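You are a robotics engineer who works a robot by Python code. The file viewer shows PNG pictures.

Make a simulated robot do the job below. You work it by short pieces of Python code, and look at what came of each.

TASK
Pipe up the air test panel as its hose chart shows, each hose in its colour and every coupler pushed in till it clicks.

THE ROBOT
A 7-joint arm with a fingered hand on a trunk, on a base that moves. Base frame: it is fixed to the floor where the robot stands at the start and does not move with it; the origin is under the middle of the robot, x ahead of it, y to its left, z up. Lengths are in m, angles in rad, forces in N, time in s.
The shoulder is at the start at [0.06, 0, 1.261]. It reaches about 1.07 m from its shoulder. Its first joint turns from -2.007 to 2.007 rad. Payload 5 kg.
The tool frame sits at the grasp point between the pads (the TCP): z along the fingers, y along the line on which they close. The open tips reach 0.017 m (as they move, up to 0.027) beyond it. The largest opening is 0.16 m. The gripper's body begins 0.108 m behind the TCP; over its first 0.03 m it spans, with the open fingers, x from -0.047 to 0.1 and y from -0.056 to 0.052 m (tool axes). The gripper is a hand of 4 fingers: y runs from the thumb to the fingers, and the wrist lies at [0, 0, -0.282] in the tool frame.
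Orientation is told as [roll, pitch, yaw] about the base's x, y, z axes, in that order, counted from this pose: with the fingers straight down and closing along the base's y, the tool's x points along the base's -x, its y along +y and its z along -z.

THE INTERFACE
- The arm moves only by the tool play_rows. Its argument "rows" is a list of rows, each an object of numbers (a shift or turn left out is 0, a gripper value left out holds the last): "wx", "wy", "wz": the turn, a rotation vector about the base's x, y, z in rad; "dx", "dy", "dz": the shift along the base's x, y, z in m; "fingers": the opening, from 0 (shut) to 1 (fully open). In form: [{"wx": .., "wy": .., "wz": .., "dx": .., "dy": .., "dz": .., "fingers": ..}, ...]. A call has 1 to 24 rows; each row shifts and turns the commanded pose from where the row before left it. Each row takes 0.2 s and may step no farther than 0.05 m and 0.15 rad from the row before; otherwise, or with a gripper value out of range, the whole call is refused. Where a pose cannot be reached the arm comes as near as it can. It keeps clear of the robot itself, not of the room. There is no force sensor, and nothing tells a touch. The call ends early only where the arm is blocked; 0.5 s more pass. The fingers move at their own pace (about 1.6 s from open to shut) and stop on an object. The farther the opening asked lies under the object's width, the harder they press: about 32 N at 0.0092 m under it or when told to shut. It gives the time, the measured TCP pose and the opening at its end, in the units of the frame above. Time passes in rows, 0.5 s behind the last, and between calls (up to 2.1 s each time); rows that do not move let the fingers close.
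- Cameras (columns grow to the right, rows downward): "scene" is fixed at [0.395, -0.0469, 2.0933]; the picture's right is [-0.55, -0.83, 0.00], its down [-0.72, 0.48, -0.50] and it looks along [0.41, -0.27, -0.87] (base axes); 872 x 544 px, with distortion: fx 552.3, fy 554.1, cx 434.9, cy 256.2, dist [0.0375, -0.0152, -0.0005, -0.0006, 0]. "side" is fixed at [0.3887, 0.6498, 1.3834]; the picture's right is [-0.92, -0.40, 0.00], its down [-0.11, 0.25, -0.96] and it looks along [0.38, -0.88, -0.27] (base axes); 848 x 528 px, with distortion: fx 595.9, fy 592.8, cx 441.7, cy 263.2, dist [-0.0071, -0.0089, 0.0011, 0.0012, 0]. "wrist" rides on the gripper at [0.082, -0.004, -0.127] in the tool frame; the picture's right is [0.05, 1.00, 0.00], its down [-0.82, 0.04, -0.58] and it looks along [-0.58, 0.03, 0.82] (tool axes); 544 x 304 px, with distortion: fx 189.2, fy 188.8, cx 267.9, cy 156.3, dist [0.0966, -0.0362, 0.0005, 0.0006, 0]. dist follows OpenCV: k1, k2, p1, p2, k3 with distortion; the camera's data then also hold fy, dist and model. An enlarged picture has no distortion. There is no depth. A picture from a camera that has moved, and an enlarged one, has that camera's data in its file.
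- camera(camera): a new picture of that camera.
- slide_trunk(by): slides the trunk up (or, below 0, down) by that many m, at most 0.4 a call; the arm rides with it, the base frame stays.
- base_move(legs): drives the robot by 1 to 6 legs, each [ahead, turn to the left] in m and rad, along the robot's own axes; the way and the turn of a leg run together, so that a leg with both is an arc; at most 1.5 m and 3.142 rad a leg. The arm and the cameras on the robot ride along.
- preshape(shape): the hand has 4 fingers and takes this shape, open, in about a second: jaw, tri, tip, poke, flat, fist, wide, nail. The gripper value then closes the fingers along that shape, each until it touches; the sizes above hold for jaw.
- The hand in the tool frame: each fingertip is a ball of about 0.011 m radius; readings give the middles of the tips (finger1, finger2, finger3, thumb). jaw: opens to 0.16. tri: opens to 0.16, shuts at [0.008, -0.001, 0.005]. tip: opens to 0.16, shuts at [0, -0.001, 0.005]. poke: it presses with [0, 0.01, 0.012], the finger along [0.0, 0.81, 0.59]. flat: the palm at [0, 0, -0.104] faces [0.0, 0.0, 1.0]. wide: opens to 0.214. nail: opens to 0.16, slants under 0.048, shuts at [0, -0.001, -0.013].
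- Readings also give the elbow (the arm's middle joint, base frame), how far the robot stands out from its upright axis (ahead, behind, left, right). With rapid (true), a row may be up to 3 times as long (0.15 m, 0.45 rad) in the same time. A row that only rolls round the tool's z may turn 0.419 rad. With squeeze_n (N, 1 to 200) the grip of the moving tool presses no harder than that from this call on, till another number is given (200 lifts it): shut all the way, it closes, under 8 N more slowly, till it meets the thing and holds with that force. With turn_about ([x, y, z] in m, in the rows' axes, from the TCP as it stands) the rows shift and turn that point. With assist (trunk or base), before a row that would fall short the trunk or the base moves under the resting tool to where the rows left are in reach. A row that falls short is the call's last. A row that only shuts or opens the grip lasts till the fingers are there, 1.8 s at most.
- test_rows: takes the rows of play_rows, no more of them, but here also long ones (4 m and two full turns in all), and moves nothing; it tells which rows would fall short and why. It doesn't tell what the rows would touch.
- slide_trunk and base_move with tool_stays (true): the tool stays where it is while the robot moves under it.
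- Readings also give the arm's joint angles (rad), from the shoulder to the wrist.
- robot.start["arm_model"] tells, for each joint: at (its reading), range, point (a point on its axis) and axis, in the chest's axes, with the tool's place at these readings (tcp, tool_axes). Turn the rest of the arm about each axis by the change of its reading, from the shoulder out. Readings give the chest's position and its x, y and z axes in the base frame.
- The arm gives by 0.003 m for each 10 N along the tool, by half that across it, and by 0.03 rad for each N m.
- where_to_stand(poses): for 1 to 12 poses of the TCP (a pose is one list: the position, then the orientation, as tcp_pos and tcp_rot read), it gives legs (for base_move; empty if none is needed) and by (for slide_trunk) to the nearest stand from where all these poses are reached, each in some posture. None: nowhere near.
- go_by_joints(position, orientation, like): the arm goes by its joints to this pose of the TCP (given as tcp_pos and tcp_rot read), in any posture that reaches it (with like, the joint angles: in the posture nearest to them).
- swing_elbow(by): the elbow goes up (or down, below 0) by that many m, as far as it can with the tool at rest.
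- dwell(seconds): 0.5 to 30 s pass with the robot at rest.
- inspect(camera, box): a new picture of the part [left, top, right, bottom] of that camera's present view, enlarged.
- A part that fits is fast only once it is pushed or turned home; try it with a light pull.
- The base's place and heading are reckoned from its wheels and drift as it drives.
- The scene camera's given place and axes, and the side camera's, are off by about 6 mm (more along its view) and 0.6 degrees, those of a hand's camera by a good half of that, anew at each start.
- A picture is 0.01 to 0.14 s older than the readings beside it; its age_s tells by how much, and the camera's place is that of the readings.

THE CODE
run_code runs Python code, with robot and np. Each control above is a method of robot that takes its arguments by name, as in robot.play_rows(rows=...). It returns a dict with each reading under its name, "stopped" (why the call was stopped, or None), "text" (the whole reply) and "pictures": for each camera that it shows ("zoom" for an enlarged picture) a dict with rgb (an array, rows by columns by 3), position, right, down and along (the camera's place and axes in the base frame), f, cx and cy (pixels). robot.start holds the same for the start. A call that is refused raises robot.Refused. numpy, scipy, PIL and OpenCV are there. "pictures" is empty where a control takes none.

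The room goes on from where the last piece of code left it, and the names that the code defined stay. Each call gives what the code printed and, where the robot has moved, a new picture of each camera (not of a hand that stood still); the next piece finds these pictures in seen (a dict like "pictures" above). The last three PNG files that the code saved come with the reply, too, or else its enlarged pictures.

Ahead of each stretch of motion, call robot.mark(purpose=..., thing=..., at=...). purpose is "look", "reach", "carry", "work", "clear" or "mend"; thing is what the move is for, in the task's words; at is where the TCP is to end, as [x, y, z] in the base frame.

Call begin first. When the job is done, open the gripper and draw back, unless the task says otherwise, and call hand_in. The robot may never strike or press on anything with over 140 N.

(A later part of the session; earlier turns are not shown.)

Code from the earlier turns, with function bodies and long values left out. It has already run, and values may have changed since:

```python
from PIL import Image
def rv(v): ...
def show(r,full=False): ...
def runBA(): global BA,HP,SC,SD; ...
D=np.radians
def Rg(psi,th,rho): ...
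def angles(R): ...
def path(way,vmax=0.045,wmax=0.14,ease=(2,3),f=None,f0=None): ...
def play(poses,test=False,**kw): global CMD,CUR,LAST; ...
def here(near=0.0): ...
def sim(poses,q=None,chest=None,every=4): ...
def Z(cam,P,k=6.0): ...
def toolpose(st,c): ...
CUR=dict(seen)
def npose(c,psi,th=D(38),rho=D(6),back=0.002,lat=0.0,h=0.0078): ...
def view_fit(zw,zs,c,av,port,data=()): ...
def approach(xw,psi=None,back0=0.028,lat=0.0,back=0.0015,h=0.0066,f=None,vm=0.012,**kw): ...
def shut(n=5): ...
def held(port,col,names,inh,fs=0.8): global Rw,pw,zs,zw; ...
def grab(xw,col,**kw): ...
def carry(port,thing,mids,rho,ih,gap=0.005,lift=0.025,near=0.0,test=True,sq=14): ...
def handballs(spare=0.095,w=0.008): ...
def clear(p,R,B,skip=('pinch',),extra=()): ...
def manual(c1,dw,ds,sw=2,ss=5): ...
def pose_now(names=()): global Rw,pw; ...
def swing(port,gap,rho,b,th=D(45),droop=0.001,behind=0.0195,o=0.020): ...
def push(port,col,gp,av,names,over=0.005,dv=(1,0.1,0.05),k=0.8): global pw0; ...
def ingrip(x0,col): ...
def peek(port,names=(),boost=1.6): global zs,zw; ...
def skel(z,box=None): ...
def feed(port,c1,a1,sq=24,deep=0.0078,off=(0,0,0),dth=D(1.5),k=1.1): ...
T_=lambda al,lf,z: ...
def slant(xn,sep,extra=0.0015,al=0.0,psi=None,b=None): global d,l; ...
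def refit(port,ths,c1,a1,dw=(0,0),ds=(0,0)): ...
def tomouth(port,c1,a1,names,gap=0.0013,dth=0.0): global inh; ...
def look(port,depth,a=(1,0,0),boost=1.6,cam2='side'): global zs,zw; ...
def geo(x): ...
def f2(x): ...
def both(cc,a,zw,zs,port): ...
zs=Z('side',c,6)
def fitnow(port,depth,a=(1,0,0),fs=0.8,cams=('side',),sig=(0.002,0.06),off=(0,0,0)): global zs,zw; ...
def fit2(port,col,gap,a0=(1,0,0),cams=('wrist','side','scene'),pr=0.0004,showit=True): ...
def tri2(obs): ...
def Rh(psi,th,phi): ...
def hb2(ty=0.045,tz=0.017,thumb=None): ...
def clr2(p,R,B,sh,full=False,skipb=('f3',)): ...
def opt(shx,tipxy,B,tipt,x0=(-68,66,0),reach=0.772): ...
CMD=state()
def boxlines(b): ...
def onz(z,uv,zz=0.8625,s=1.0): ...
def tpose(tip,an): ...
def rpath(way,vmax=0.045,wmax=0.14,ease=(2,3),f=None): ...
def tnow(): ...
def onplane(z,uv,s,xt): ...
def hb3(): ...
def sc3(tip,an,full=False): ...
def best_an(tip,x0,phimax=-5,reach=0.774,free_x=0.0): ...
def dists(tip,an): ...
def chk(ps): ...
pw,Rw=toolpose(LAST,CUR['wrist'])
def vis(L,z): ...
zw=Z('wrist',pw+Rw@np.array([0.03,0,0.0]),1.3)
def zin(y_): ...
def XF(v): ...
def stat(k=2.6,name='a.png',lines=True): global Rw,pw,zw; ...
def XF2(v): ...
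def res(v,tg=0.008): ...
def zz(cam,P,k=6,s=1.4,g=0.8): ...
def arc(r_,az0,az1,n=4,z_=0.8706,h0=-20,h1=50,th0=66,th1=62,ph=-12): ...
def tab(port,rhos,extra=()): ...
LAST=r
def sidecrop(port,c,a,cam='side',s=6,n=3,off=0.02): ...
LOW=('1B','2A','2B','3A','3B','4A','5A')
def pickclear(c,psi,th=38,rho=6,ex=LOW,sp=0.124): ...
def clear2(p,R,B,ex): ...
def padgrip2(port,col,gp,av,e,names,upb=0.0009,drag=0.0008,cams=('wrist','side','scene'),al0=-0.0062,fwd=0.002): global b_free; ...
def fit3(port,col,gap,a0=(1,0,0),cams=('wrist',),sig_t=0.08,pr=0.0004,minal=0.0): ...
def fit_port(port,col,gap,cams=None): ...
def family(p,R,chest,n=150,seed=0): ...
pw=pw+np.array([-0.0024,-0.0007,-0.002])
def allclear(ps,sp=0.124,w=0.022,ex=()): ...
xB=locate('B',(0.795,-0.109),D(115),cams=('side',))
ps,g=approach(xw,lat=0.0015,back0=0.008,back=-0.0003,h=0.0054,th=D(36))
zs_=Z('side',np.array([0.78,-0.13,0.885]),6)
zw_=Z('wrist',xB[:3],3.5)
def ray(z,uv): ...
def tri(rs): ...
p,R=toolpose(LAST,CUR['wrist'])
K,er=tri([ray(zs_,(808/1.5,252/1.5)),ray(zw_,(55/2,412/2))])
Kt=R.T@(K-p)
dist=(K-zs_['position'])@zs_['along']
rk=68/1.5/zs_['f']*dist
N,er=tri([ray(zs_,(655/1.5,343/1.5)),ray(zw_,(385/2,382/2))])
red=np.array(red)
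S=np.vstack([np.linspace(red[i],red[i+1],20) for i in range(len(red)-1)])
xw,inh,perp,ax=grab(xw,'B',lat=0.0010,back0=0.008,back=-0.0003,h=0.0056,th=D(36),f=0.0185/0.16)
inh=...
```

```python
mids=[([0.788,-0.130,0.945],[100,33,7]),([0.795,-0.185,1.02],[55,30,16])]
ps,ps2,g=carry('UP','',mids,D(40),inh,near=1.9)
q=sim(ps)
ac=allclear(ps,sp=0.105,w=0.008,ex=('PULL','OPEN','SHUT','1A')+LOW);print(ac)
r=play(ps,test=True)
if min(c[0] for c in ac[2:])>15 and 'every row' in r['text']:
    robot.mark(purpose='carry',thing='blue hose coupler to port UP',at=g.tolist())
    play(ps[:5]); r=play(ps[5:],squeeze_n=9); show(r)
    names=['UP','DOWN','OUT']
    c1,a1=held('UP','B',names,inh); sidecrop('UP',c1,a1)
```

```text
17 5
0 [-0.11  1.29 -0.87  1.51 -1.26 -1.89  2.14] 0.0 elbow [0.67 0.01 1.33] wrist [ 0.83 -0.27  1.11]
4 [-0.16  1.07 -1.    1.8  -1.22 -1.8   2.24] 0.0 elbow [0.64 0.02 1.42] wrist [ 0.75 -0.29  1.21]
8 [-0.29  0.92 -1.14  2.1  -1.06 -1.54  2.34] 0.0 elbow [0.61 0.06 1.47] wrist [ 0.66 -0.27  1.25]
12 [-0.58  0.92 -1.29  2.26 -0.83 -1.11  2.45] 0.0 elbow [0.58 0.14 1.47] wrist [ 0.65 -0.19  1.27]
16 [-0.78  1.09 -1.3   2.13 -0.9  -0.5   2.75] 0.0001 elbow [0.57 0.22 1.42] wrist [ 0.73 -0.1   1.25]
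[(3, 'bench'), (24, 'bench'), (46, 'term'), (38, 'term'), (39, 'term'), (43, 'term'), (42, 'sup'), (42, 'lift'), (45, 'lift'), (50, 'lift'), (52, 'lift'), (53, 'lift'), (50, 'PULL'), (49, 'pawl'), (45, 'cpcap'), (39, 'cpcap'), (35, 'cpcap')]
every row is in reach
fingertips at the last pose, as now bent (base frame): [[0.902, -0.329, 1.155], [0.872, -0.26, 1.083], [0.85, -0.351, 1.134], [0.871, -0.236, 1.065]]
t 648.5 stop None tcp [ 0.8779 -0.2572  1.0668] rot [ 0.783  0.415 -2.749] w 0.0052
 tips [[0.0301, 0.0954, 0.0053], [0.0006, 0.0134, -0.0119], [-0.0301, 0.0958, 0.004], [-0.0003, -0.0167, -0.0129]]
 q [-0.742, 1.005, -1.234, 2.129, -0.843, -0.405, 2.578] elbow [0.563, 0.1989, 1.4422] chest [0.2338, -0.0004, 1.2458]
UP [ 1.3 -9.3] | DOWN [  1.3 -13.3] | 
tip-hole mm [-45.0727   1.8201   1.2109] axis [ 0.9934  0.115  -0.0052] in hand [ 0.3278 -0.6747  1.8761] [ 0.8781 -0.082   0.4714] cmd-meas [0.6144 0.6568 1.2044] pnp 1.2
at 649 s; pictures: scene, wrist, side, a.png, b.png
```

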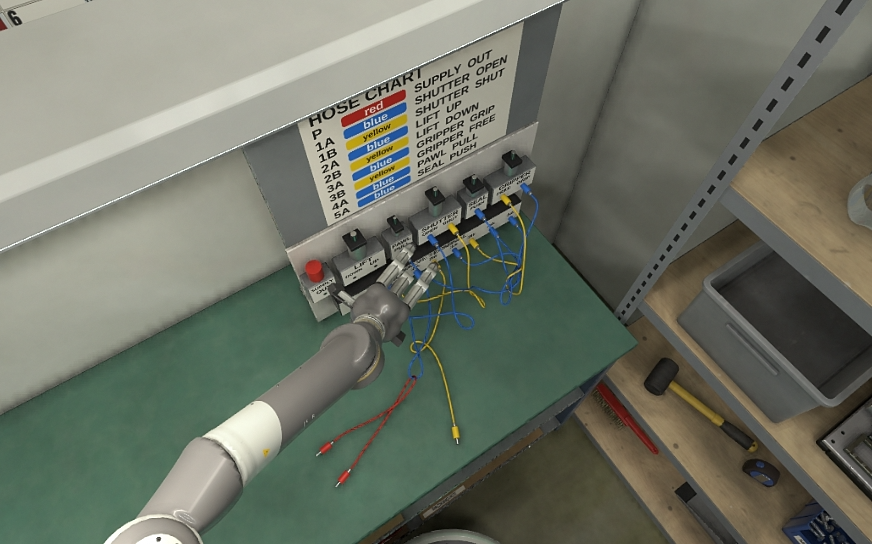

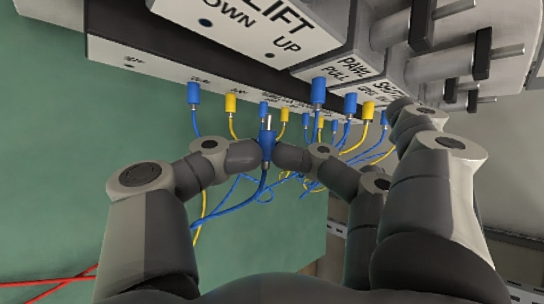

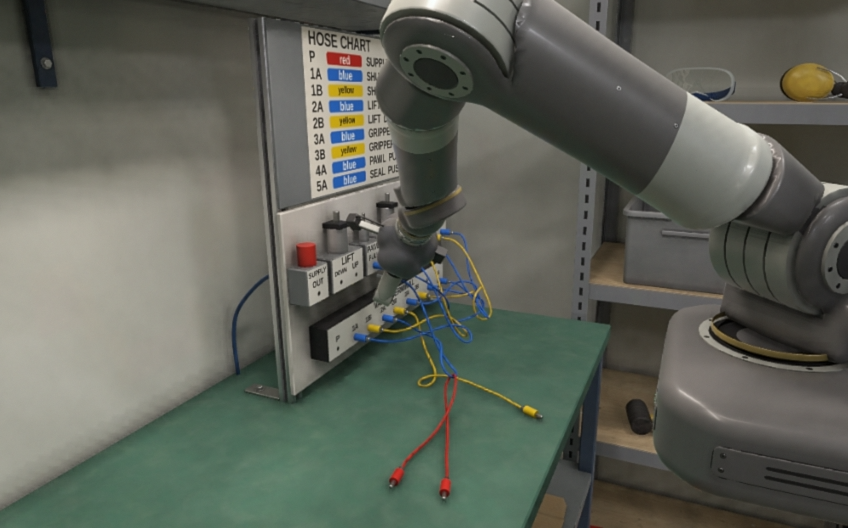

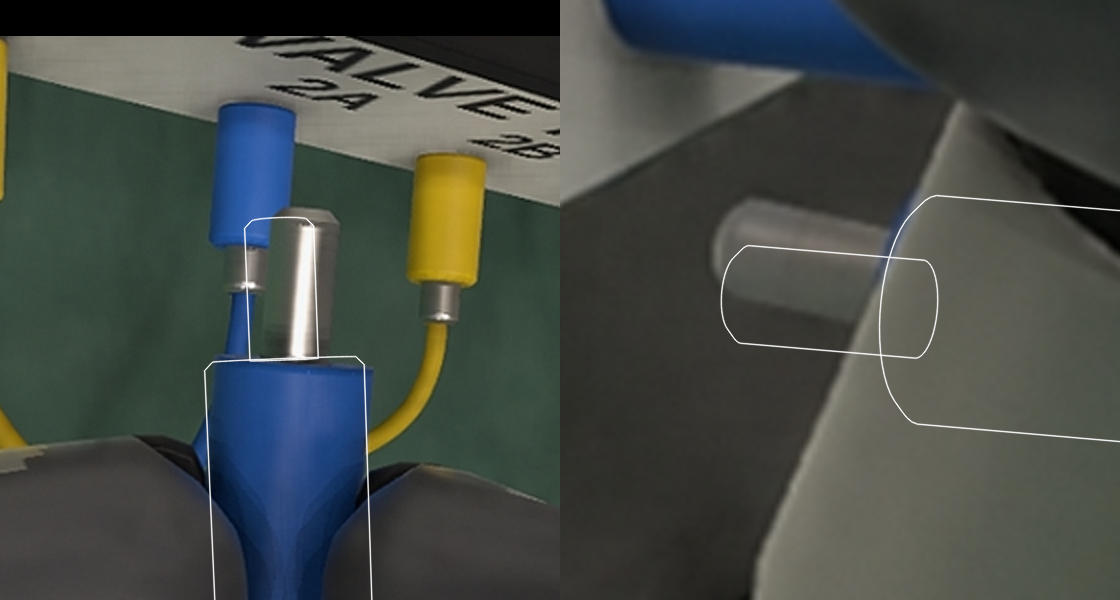

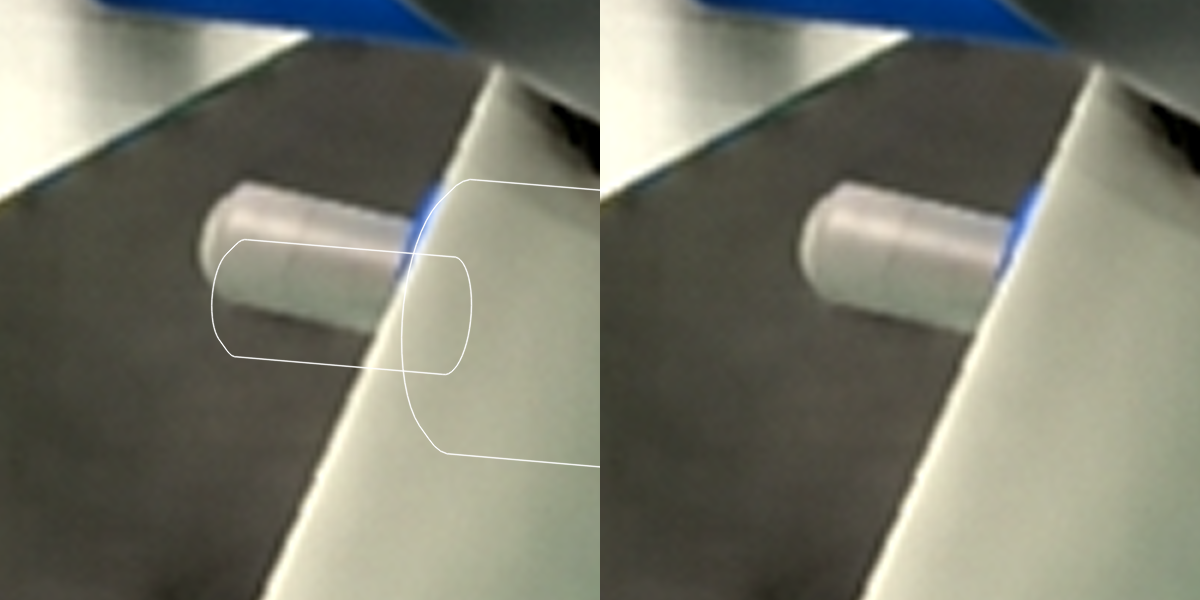

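```python
T_=manual(c1+a1*0.024,(26,-1),(-2,-48));B_=manual(c1+a1*0.012,(10,4),(-2,-23))
av=(T_-B_)/np.linalg.norm(T_-B_);c2=T_-av*0.024
print(av,np.linalg.norm(T_-B_),'in hand',Rw.T@(c2-pw)*1000,Rw.T@av,np.degrees(np.arctan2((Rw.T@av)[2],(Rw.T@av)[0])),'tip in hand',Rw.T@(T_-pw)*1000)
view_fit(zw,zs,c2,av,'UP'); sidecrop('UP',c2,av)
```

```text
shift mm [-0.0039 -0.1361  3.07  ] resid px [-1.3909 -1.923   1.5814 -0.6022]
shift mm [-0.2865  0.4851  1.686 ] resid px [-1.5351 -1.8368  1.4933 -0.7464]
[0.9923 0.0617 0.1075] 0.01229765097849699 in hand [ 0.8944 -1.3107  1.0304] [0.9039 0.0314 0.4266] 25.26800190304782 tip in hand [22.5874 -0.5567 11.2698]
at 649 s; pictures: a.png, b.png
```

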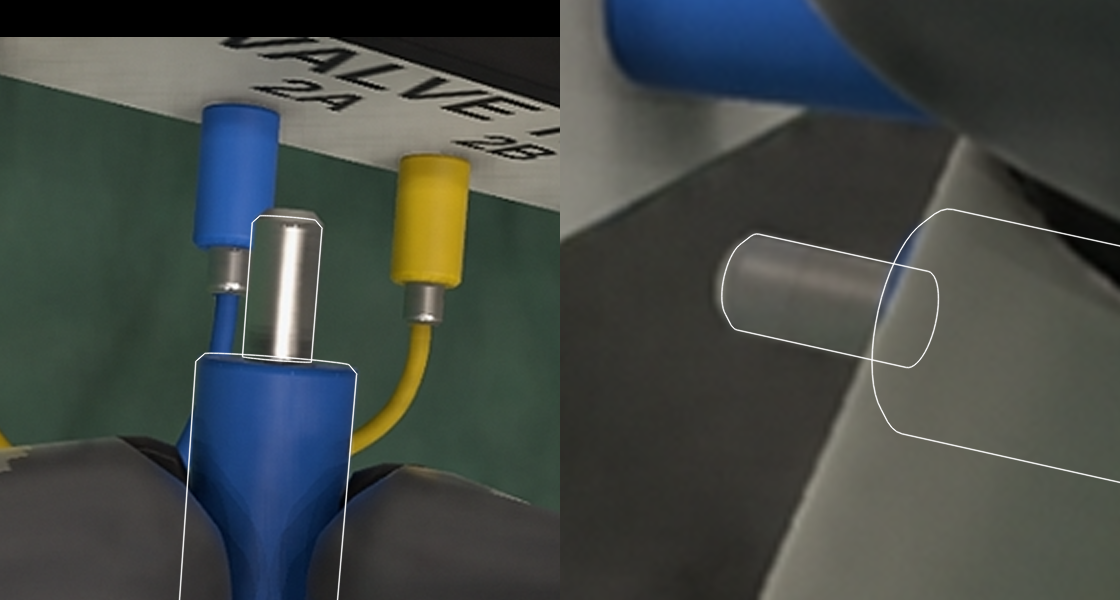

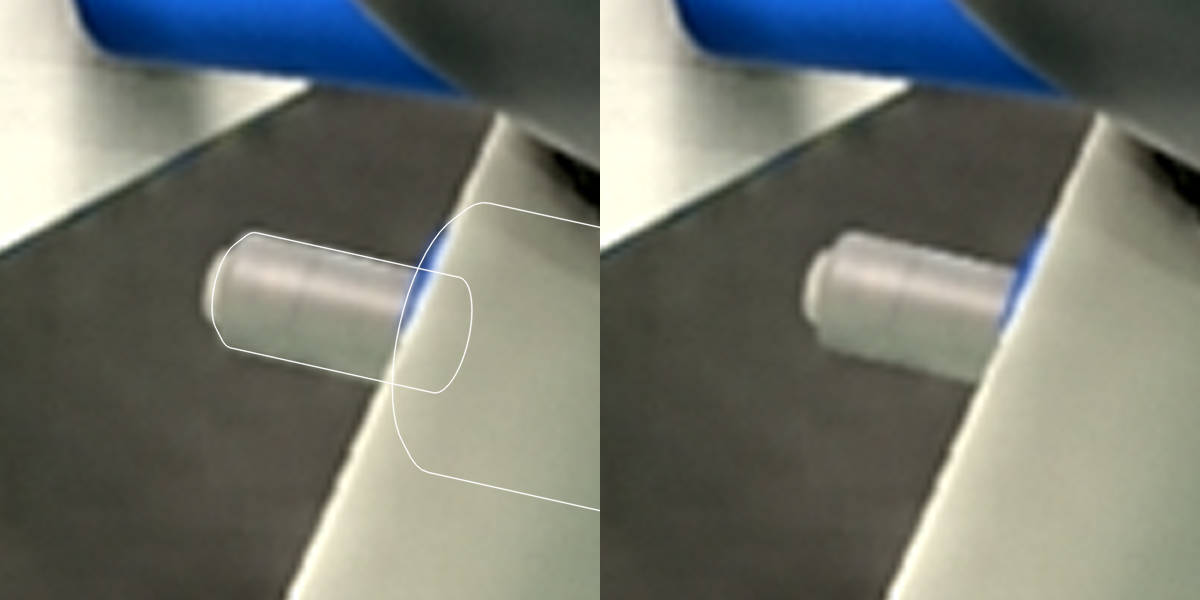

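```python
inh=(Rw.T@(c2-pw),Rw.T@av);tipH=inh[0]+inh[1]*0.024
def aim(port,th,rho,gap,b):
    R=Rg(0,th,rho);a=R@inh[1];y=R[:,1];u=np.cross(y,[1,0,0]);u/=np.linalg.norm(u)
    w=np.cross(a,a-(a@y)*y);R=rv(w)@R;a=R@inh[1]
    return HP[port]+[0.001,0,0]-a*(gap+0.001)-R@(inh[0]+inh[1]*0.024)+b,angles(R),a
for rho in (54,56,57,58,59,60):
  for th in (30,31.5):
    g,a,ax_=aim('UP',D(th),D(rho),0.003,np.zeros(3))
    print(rho,th,np.degrees(a),[(round(c[0]*1000,1),c[1],c[2]) for c in (clear(g+dx,Rg(*(a+[0,dt,0])),handballs(0.095),extra=('PULL',)) for dx,dt in (([0,0,0],0),([0.0105,0,0],D(1.5))))])
```

```text
54 30 [ 3.0595 27.5229 54.1097] [(np.float64(-3.5), 'f1', 'cpcap'), (np.float64(-2.8), 'f1', 'cpcap')]
54 31.5 [ 3.0553 29.0256 54.1567] [(np.float64(-3.4), 'f1', 'cpcap'), (np.float64(-2.8), 'f1', 'cpcap')]
56 30 [ 3.2165 27.3315 56.1067] [(np.float64(-0.3), 'f1', 'cpcap'), (np.float64(0.4), 'f1', 'cpcap')]
56 31.5 [ 3.2123 28.8342 56.1537] [(np.float64(-0.2), 'f1', 'cpcap'), (np.float64(0.4), 'f1', 'cpcap')]
57 30 [ 3.3027 27.2282 57.1051] [(np.float64(1.4), 'f1', 'cpcap'), (np.float64(2.0), 'f1', 'cpcap')]
57 31.5 [ 3.2986 28.7309 57.1521] [(np.float64(1.4), 'f1', 'cpcap'), (np.float64(2.1), 'f1', 'cpcap')]
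58 30 [ 3.3948 27.1192 58.1033] [(np.float64(3.0), 'f1', 'cpcap'), (np.float64(1.2), 'f1', 'clcap')]
58 31.5 [ 3.3907 28.6219 58.1504] [(np.float64(3.0), 'f1', 'cpcap'), (np.float64(2.5), 'f1', 'clcap')]
59 30 [ 3.4932 27.0039 59.1015] [(np.float64(4.7), 'f1', 'cpcap'), (np.float64(0.3), 'f1', 'clcap')]
59 31.5 [ 3.4892 28.5066 59.1486] [(np.float64(4.7), 'f1', 'cpcap'), (np.float64(1.6), 'f1', 'clcap')]
60 30 [ 3.5986 26.8817 60.0996] [(np.float64(6.3), 'f1', 'cpcap'), (np.float64(-0.5), 'f1', 'clcap')]
60 31.5 [ 3.5947 28.3843 60.1467] [(np.float64(6.4), 'f1', 'cpcap'), (np.float64(0.9), 'f1', 'clcap')]
at 649 s; pictures: none, as the robot has not moved
```

```python
def aim(port,th,rho,gap,b,kk=1.0):
    R=Rg(0,th,rho);a=R@inh[1];y=R[:,1]
    w=np.cross(a,a-(a@y)*y)*0+np.cross(a,[1,0,0]);u=np.cross(y,[1,0,0]);u/=np.linalg.norm(u);w=(w@u)*u*kk
    R=rv(w)@R;a=R@inh[1]
    return HP[port]+[0.001,0,0]-a*(gap+0.001)-R@(inh[0]+inh[1]*0.024)+b,angles(R),a
for kk in (0,1,2):
 for rho in (56,57,58,59):
  o=[]
  for th in (30,32,34):
    g,a,ax_=aim('UP',D(th),D(rho),0.003,np.zeros(3),kk);sd=ax_*0.024;sd[0]=0
    o.append([(round(float(c[0])*1000,1),c[2]) for c in (clear(g+dx,Rg(*(a+[0,dt,0])),handballs(0.095),extra=('PULL',)) for dx,dt in (([0,0,0],0),(sd+[0.0105,0,0],D(1.5))))])
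  print(kk,rho,o,ax_)
```

```text
0 56 [[(-0.3, 'cpcap'), (1.9, 'cpcap')], [(-0.2, 'cpcap'), (2.6, 'cpcap')], [(-0.2, 'cpcap'), (3.3, 'cpcap')]] [0.9879 0.1082 0.1109]
0 57 [[(1.3, 'cpcap'), (3.4, 'clcap')], [(1.4, 'cpcap'), (4.3, 'cpcap')], [(1.4, 'cpcap'), (5.0, 'cpcap')]] [0.9879 0.1101 0.109 ]
0 58 [[(3.0, 'cpcap'), (2.6, 'clcap')], [(3.0, 'cpcap'), (4.1, 'clcap')], [(3.0, 'cpcap'), (5.7, 'clcap')]] [0.9879 0.112  0.1071]
0 59 [[(4.6, 'cpcap'), (1.9, 'clcap')], [(4.6, 'cpcap'), (3.5, 'clcap')], [(4.6, 'cpcap'), (4.8, 'clcap')]] [0.9879 0.1139 0.1051]
1 56 [[(-0.5, 'cpcap'), (2.0, 'cpcap')], [(-0.6, 'cpcap'), (2.8, 'cpcap')], [(-0.6, 'cpcap'), (3.5, 'cpcap')]] [0.9884 0.1256 0.0852]
1 57 [[(1.1, 'cpcap'), (1.3, 'clcap')], [(1.1, 'cpcap'), (2.7, 'clcap')], [(1.0, 'cpcap'), (4.2, 'clcap')]] [0.9884 0.1271 0.083 ]
1 58 [[(2.8, 'cpcap'), (0.4, 'clcap')], [(2.7, 'cpcap'), (1.9, 'clcap')], [(2.6, 'cpcap'), (3.4, 'clcap')]] [0.9884 0.1285 0.0807]
1 59 [[(4.4, 'cpcap'), (-0.4, 'clcap')], [(4.4, 'cpcap'), (1.2, 'clcap')], [(4.3, 'cpcap'), (2.7, 'clcap')]] [0.9884 0.1299 0.0785]
2 56 [[(-0.5, 'cpcap'), (0.4, 'clcap')], [(-0.5, 'cpcap'), (1.7, 'clcap')], [(-0.6, 'cpcap'), (3.0, 'clcap')]] [0.9879 0.143  0.0594]
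2 57 [[(1.1, 'cpcap'), (-0.7, 'clcap')], [(1.1, 'cpcap'), (0.6, 'clcap')], [(1.0, 'cpcap'), (2.0, 'clcap')]] [0.9879 0.144  0.0569]
2 58 [[(2.8, 'cpcap'), (-1.8, 'clcap')], [(2.7, 'cpcap'), (-0.3, 'clcap')], [(2.7, 'cpcap'), (1.1, 'clcap')]] [0.9879 0.1449 0.0544]
2 59 [[(4.4, 'cpcap'), (-2.7, 'clcap')], [(4.4, 'cpcap'), (-1.2, 'clcap')], [(4.3, 'cpcap'), (0.4, 'clcap')]] [0.9879 0.1459 0.0519]
at 649 s; pictures: none, as the robot has not moved
```

```python
g,a,ax_=aim('UP',D(32.5),D(58),0.003,np.array([0.0016,0.0009,0.0005]),0)
ps=path([here(),(g+[-0.022,0,0],a+[0,0,-D(1)]),(g,a)],vmax=0.012,wmax=0.10,ease=(1,2))
print(allclear(ps,sp=0.095,w=0.008,ex=('PULL',)));q=sim(ps)
robot.mark(purpose='work',thing='hose coupler into port UP',at=(g+[0.008,0,0]).tolist())
r=play(ps);show(r)
c1,a1=peek('UP',['UP','DOWN'])
```

```text
[(31, 'cpcap'), (27, 'cpcap'), (22, 'cpcap'), (15, 'cpcap'), (8, 'cpcap'), (4, 'cpcap'), (4, 'cpcap')]
0 [-0.77  1.05 -1.25  2.13 -0.81 -0.39  2.56] 0.0 elbow [0.56 0.21 1.43] wrist [ 0.73 -0.1   1.24]
4 [-0.87  1.36 -1.3   2.05 -0.63 -0.28  2.52] 0.0 elbow [0.57 0.27 1.32] wrist [ 0.76 -0.06  1.19]
6 [-0.85  1.36 -1.29  2.02 -0.65 -0.25  2.51] 0.0001 elbow [0.57 0.26 1.32] wrist [ 0.77 -0.06  1.19]
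t 650.6 stop None tcp [ 0.9218 -0.2593  1.0613] rot [ 1.089  0.294 -2.648] w 0.0052
 tips [[0.0301, 0.0954, 0.0053], [0.0006, 0.0134, -0.0119], [-0.0301, 0.0958, 0.004], [-0.0003, -0.0167, -0.0129]]
 q [-0.841, 1.358, -1.285, 2.012, -0.611, -0.25, 2.48] elbow [0.5748, 0.2562, 1.3177] chest [0.2342, -0.0004, 1.2459]
UP [ 2.8 -8. ] | DOWN [  2.6 -14.3] | 
cmd-meas [0.7957 1.7051 1.8653]
tip-hole mm [-2.1631 -1.2156 -1.5847] axis [0.9912 0.088  0.0994]
at 652 s; pictures: scene, wrist, side, a.png
```

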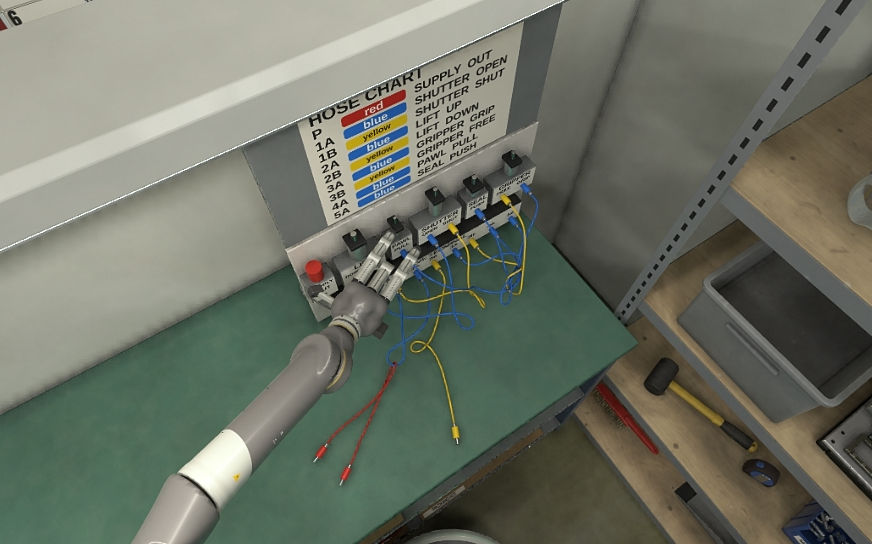

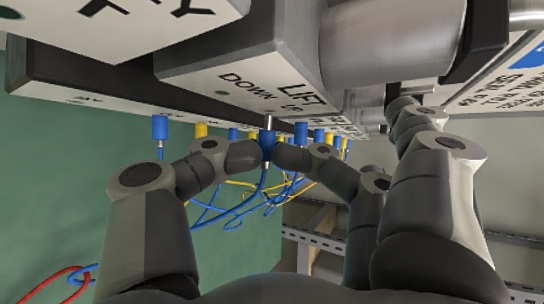

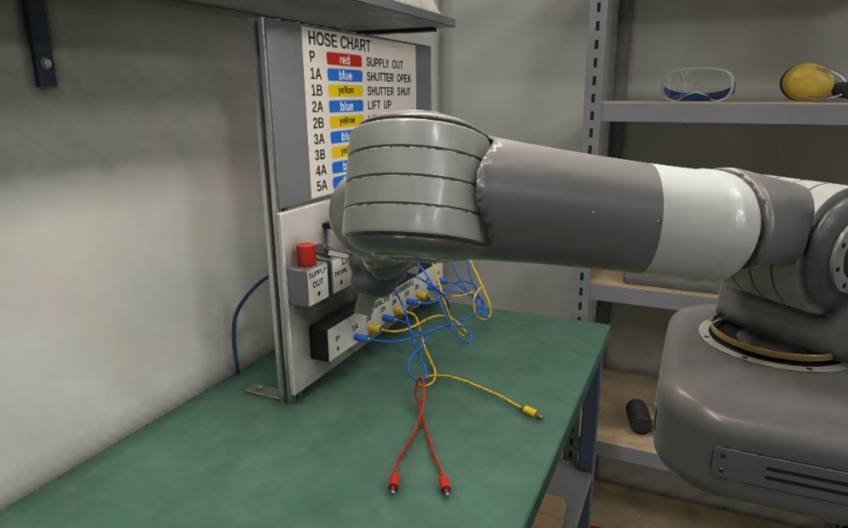

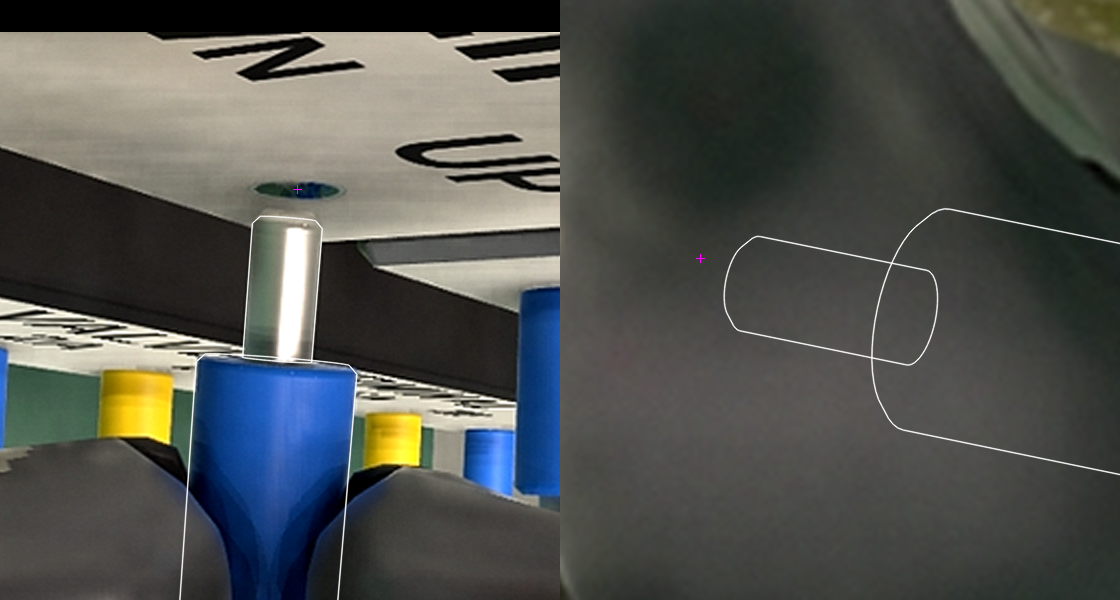

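```python
r=play([(CMD[0]+[0.0008,0.0009,0.0011],CMD[1],None)]);show(r)
c1,a1=peek('UP',['UP','DOWN'])
```

```text
t 652.0 stop None tcp [ 0.9231 -0.2585  1.0635] rot [ 1.089  0.294 -2.648] w 0.0052
 tips [[0.0301, 0.0954, 0.0053], [0.0006, 0.0134, -0.0119], [-0.0301, 0.0958, 0.004], [-0.0003, -0.0167, -0.0129]]
 q [-0.843, 1.353, -1.285, 2.012, -0.614, -0.246, 2.478] elbow [0.5725, 0.2609, 1.3181] chest [0.2342, -0.0003, 1.2459]
UP [  3.3 -14.1] | DOWN [  2.5 -24.3] | 
cmd-meas [1.0158 1.7279 1.6339]
tip-hole mm [-1.584  -0.3212 -0.2718] axis [0.9912 0.0887 0.0987]
at 652 s; pictures: scene, wrist, side, a.png
```

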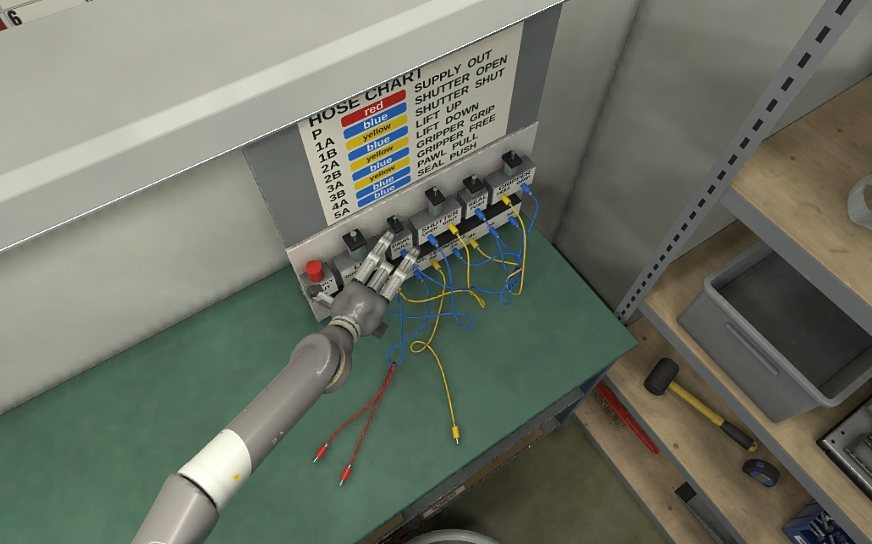

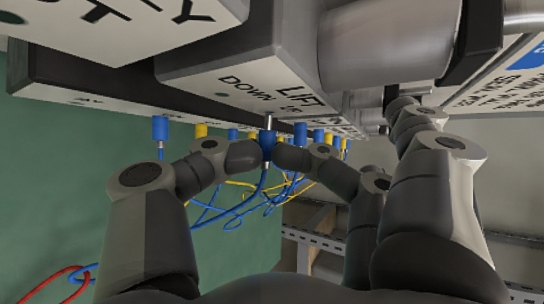

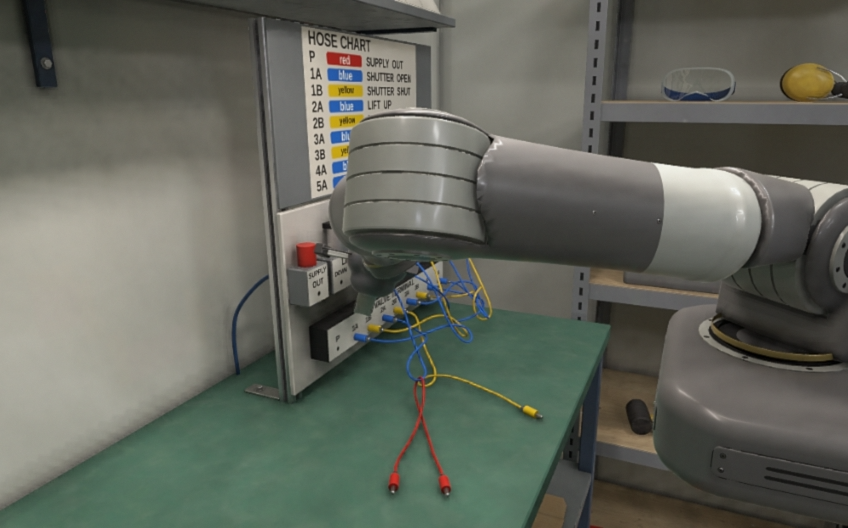

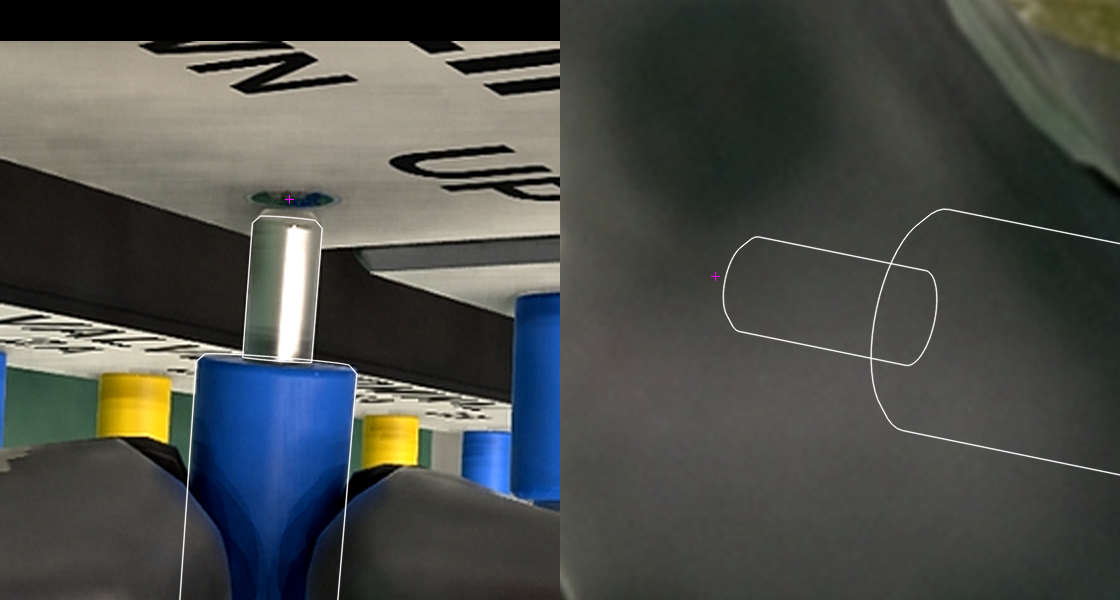

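```python
names=['DOWN']
feed('UP',c1,a1,sq=22,deep=0.007,dth=D(1.0),k=1.0)
pose_now(names); look('UP',0.005)
```

```text
t 654.0 stop None tcp [ 0.9302 -0.2552  1.0671] rot [ 1.094  0.298 -2.63 ] w 0.0026
 tips [[0.0302, 0.0954, 0.0044], [0.0004, 0.0131, -0.0114], [-0.0303, 0.0958, 0.0036], [0.0002, -0.0161, -0.0131]]
 q [-0.848, 1.375, -1.299, 2.002, -0.632, -0.264, 2.52] elbow [0.5766, 0.2612, 1.3129] chest [0.2329, 0.0005, 1.2473]

cmd-meas [0.4193 0.6455 0.6731]
in hand [-2.486  -1.6551  1.0531]
at 654 s; pictures: scene, wrist, side, a.png
```

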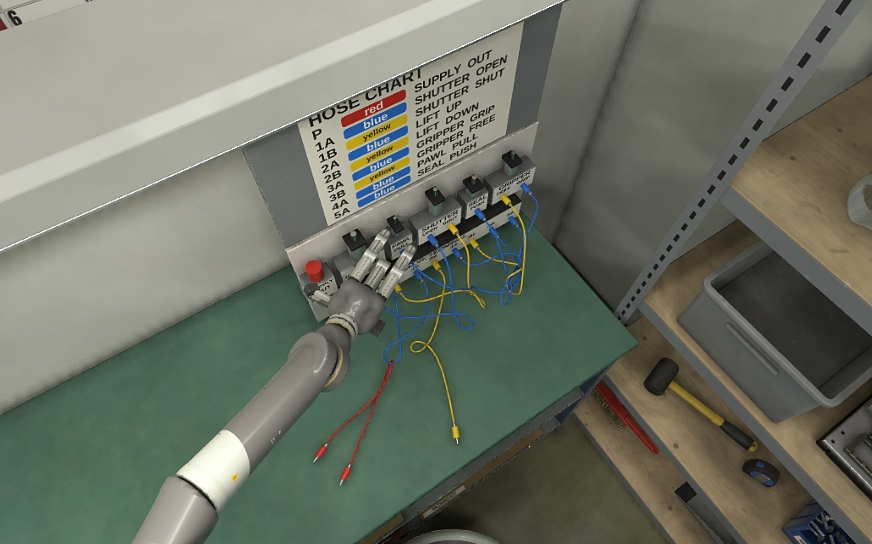

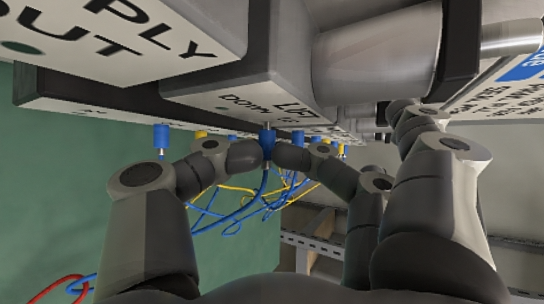

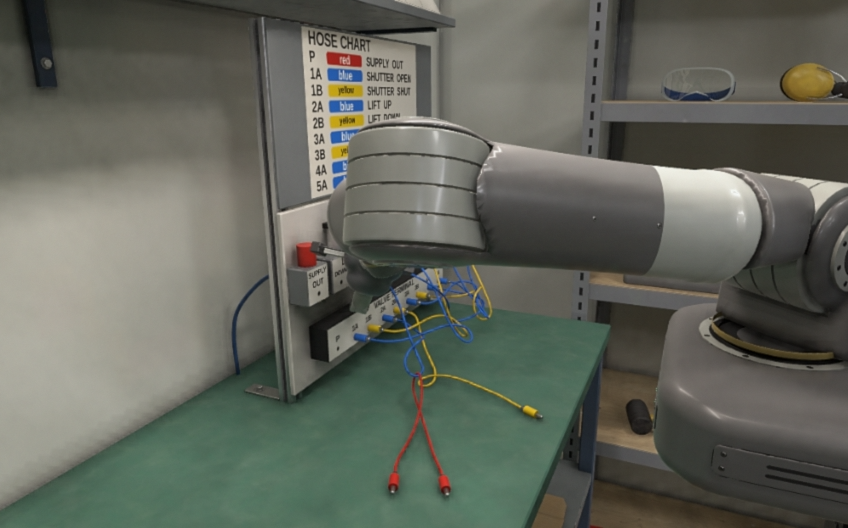

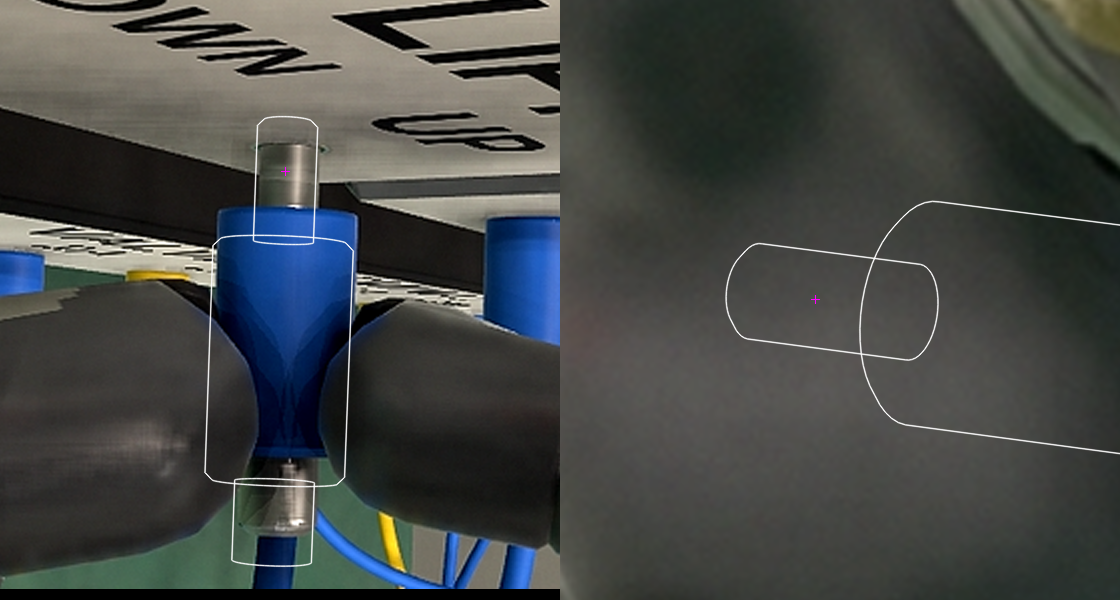

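```python
for rho in (59,60,61,62):
    ps=swing('UP',0.0060,D(rho),b=[0.001,0.0008,0.0015],th=D(51),droop=0.0012,behind=0.0185)
    print(rho,allclear(ps,sp=0.124,ex=('PULL',)),[round(clear(p,R,handballs(0.11),extra=('PULL',))[0]*1000) for p,R,f in ps])
ps=swing('UP',0.0060,D(60.5),b=[0.001,0.0008,0.0015],th=D(51),droop=0.0012,behind=0.0185);q=sim(ps,every=1)
print([ (round(clear2(p,R,handballs(0.124,0.02),('PULL',))[0]*1000),clear2(p,R,handballs(0.124,0.02),('PULL',))[1]) for p,R,f in ps])
```

```text
59 [(14, 'lift'), (13, 'lift'), (13, 'lift'), (12, 'lift'), (12, 'lift'), (12, 'lift')] [7, 8, 11, 14, 15, 15]
60 [(14, 'lift'), (13, 'lift'), (13, 'lift'), (12, 'lift'), (12, 'lift'), (12, 'lift')] [7, 8, 10, 13, 16, 16]
61 [(14, 'lift'), (13, 'lift'), (13, 'lift'), (12, 'lift'), (12, 'lift'), (12, 'lift')] [7, 8, 10, 13, 16, 17]
62 [(14, 'lift'), (13, 'lift'), (13, 'lift'), (12, 'lift'), (12, 'lift'), (12, 'lift')] [7, 7, 10, 12, 15, 16]
0 [-0.85  1.36 -1.3   2.   -0.65 -0.26  2.52] 0.0001 elbow [0.57 0.26 1.32] wrist [ 0.77 -0.06  1.19]
1 [-0.86  1.43 -1.33  2.02 -0.56 -0.35  2.53] 0.0 elbow [0.57 0.27 1.29] wrist [ 0.77 -0.06  1.19]
2 [-0.87  1.55 -1.38  2.06 -0.39 -0.51  2.54] 0.0001 elbow [0.57 0.27 1.25] wrist [ 0.75 -0.07  1.18]
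3 [-0.87  1.64 -1.41  2.09 -0.22 -0.66  2.54] 0.0 elbow [0.57 0.27 1.21] wrist [ 0.74 -0.09  1.17]
4 [-0.85  1.72 -1.41  2.12 -0.06 -0.79  2.53] 0.0 elbow [0.57 0.26 1.18] wrist [ 0.72 -0.1   1.15]
5 [-0.85  1.75 -1.41  2.13  0.02 -0.85  2.52] 0.0 elbow [0.57 0.26 1.17] wrist [ 0.72 -0.11  1.15]
[(53, 'pinch'), (52, 'pinch'), (49, 'pinch'), (46, 'pinch'), (43, 'pinch'), (41, 'pinch')]
at 654 s; pictures: none, as the robot has not moved
```

```python
r=play(ps); show(r)
FC=('wrist',); names=['DOWN']; pose_now(names); gp,av,e=fit_port('UP','B',0.006,('wrist',))
```

```text
t 656.6 stop None tcp [ 0.9346 -0.2649  1.0597] rot [ 1.232  0.39  -2.319] w 0.0207
 tips [[0.0296, 0.1248, -0.0151], [-0.0002, 0.02, -0.012], [-0.0299, 0.1239, -0.0156], [0.0005, -0.0231, -0.0139]]
 q [-0.843, 1.751, -1.408, 2.128, 0.03, -0.843, 2.508] elbow [0.5726, 0.2579, 1.1709] chest [0.2333, 0.0002, 1.2473]
DOWN [  4.  -17.7] | 
cmd-meas [1.1798 1.2381 2.0288]
gap 6.0 yaw -0.4 pitch 4.2 inplane 1.7| pinch-axis up -0.7 y 0.1 along -6.2| pinch-hole [-24.0763  -0.4985  -2.2272] nuis [-0.216 -0.012] [414]
at 657 s; pictures: scene, wrist, side, a.png
```

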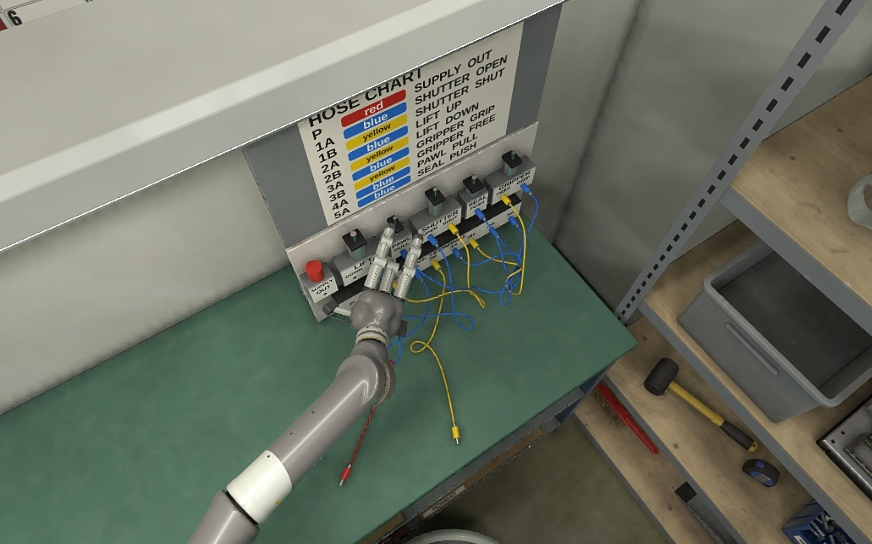

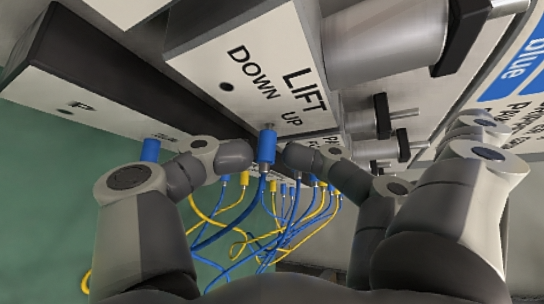

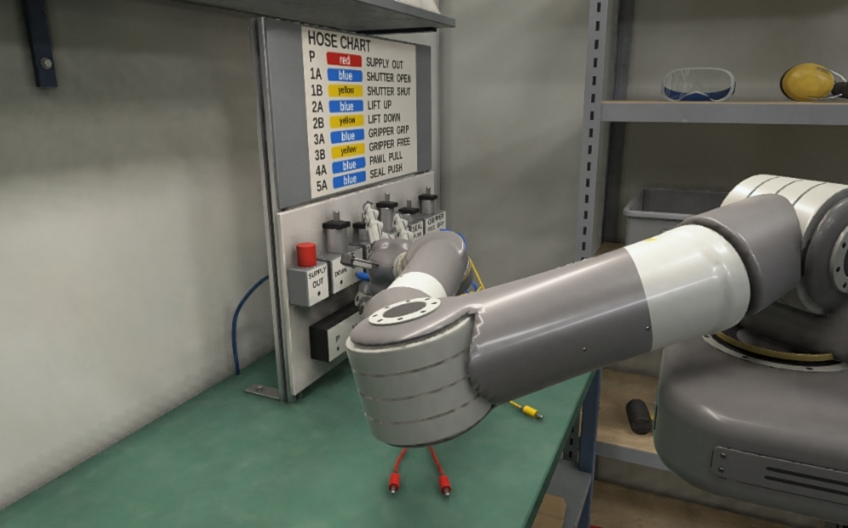

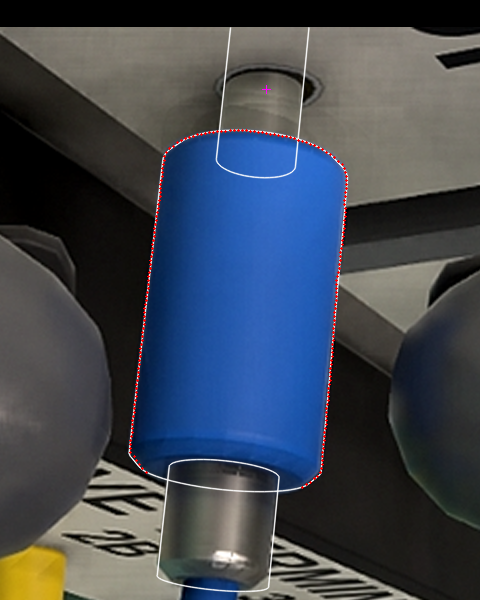

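```python
FC=('wrist','side'); gp,av,e=fit_port('UP','B',0.006,FC)
assert abs(gp-0.006)<0.0015 and np.linalg.norm(e)<0.003
gp,av,e=padgrip2('UP','B',gp,av,e,names,upb=0.0003,drag=0.0005,cams=FC)
```

```text
gap 6.0 yaw -0.7 pitch 3.8 inplane 1.2| pinch-axis up -0.9 y 0.0 along -6.1| pinch-hole [-24.0763  -0.4985  -2.2272] nuis [-0.2614 -0.005  -0.029   0.1268] [414, 161]
t 658.5 stop None tcp [ 0.9362 -0.2641  1.0616] rot [ 1.233  0.392 -2.321] w 0.0084
 tips [[0.0301, 0.1051, -0.0017], [-0.0002, 0.0132, -0.0133], [-0.0306, 0.1059, -0.0013], [-0.0004, -0.0167, -0.017]]
 q [-0.843, 1.742, -1.41, 2.126, 0.023, -0.841, 2.505] elbow [0.5772, 0.2591, 1.1745] chest [0.2331, 0.0001, 1.2473]
DOWN [  2.  -17.3] | 
cmd-meas [2.4944 1.1764 1.9298]
gap 6.2 yaw 1.4 pitch -0.4 inplane 1.0| pinch-axis up 1.5 y -0.7 along -7.2| pinch-hole [-25.4248   0.9062   0.3561] nuis [-0.0757  0.0386 -0.0327 -0.122 ] [211, 89]
at 659 s; pictures: scene, wrist, side, a.png
```

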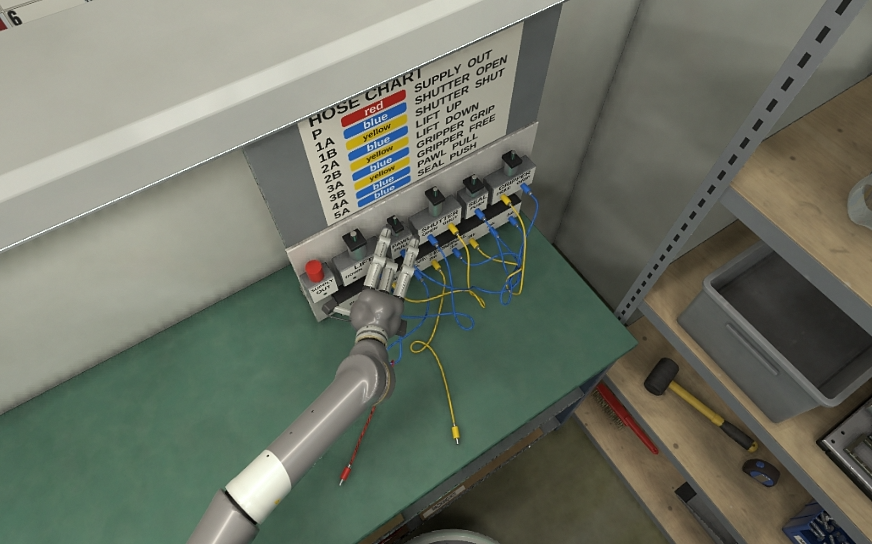

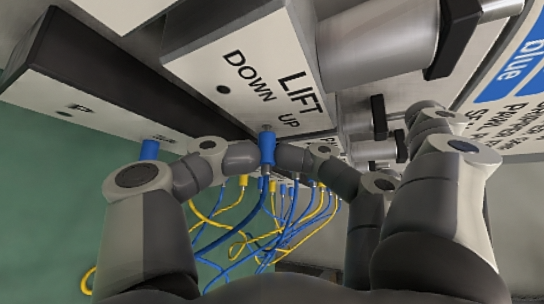

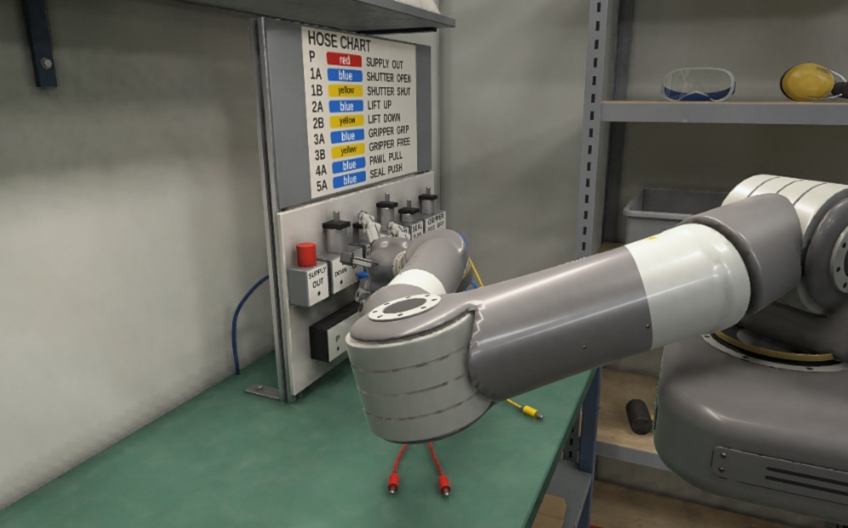

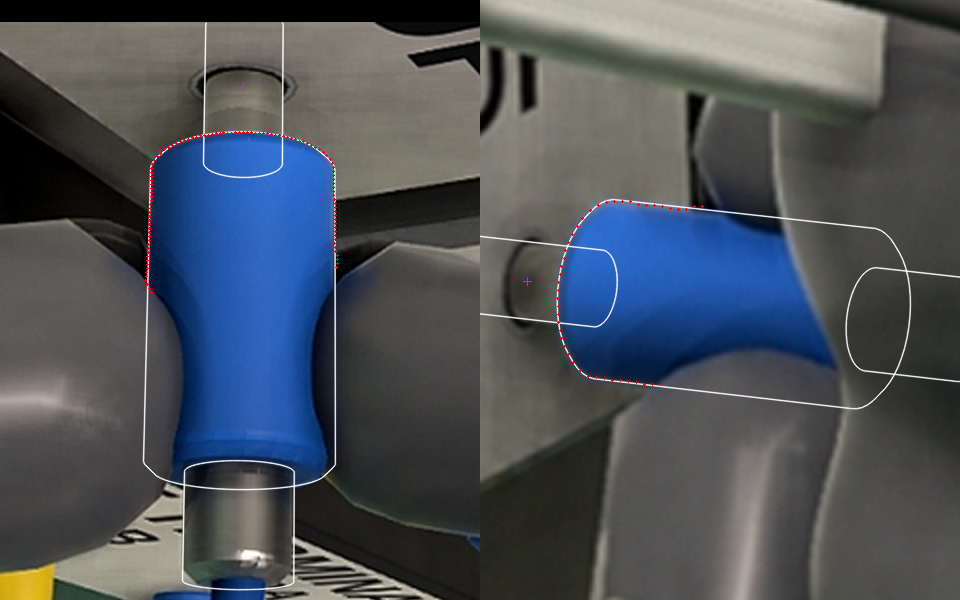

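```python
gp,av,e=push('UP','B',gp,av,names,over=0.008,dv=(1,0.08,0.02),k=0.6)
```

```text
t 659.6 stop None tcp [ 0.9427 -0.2633  1.0629] rot [ 1.231  0.391 -2.323] w 0.0085
 tips [[0.0307, 0.094, 0.0051], [-0.0002, 0.0132, -0.0133], [-0.0302, 0.0979, 0.0041], [-0.0004, -0.0167, -0.017]]
 q [-0.834, 1.738, -1.417, 2.101, -0.002, -0.82, 2.51] elbow [0.5757, 0.2553, 1.176] chest [0.2327, 0.0004, 1.2453]
DOWN [  6.4 -18.2] | 
cmd-meas [8.5028 2.1992 1.4855]
hand moved [7.1807 0.4473 0.5793]
gap -0.6 yaw 1.4 pitch -0.7 inplane 0.9| pinch-axis up 2.0 y -0.3 along -6.8| pinch-hole [-18.2381   1.3562   0.9508] nuis [ 0.3207  0.1069 -0.0465 -0.238 ] [203, 87]
at 660 s; pictures: scene, wrist, side, a.png
```

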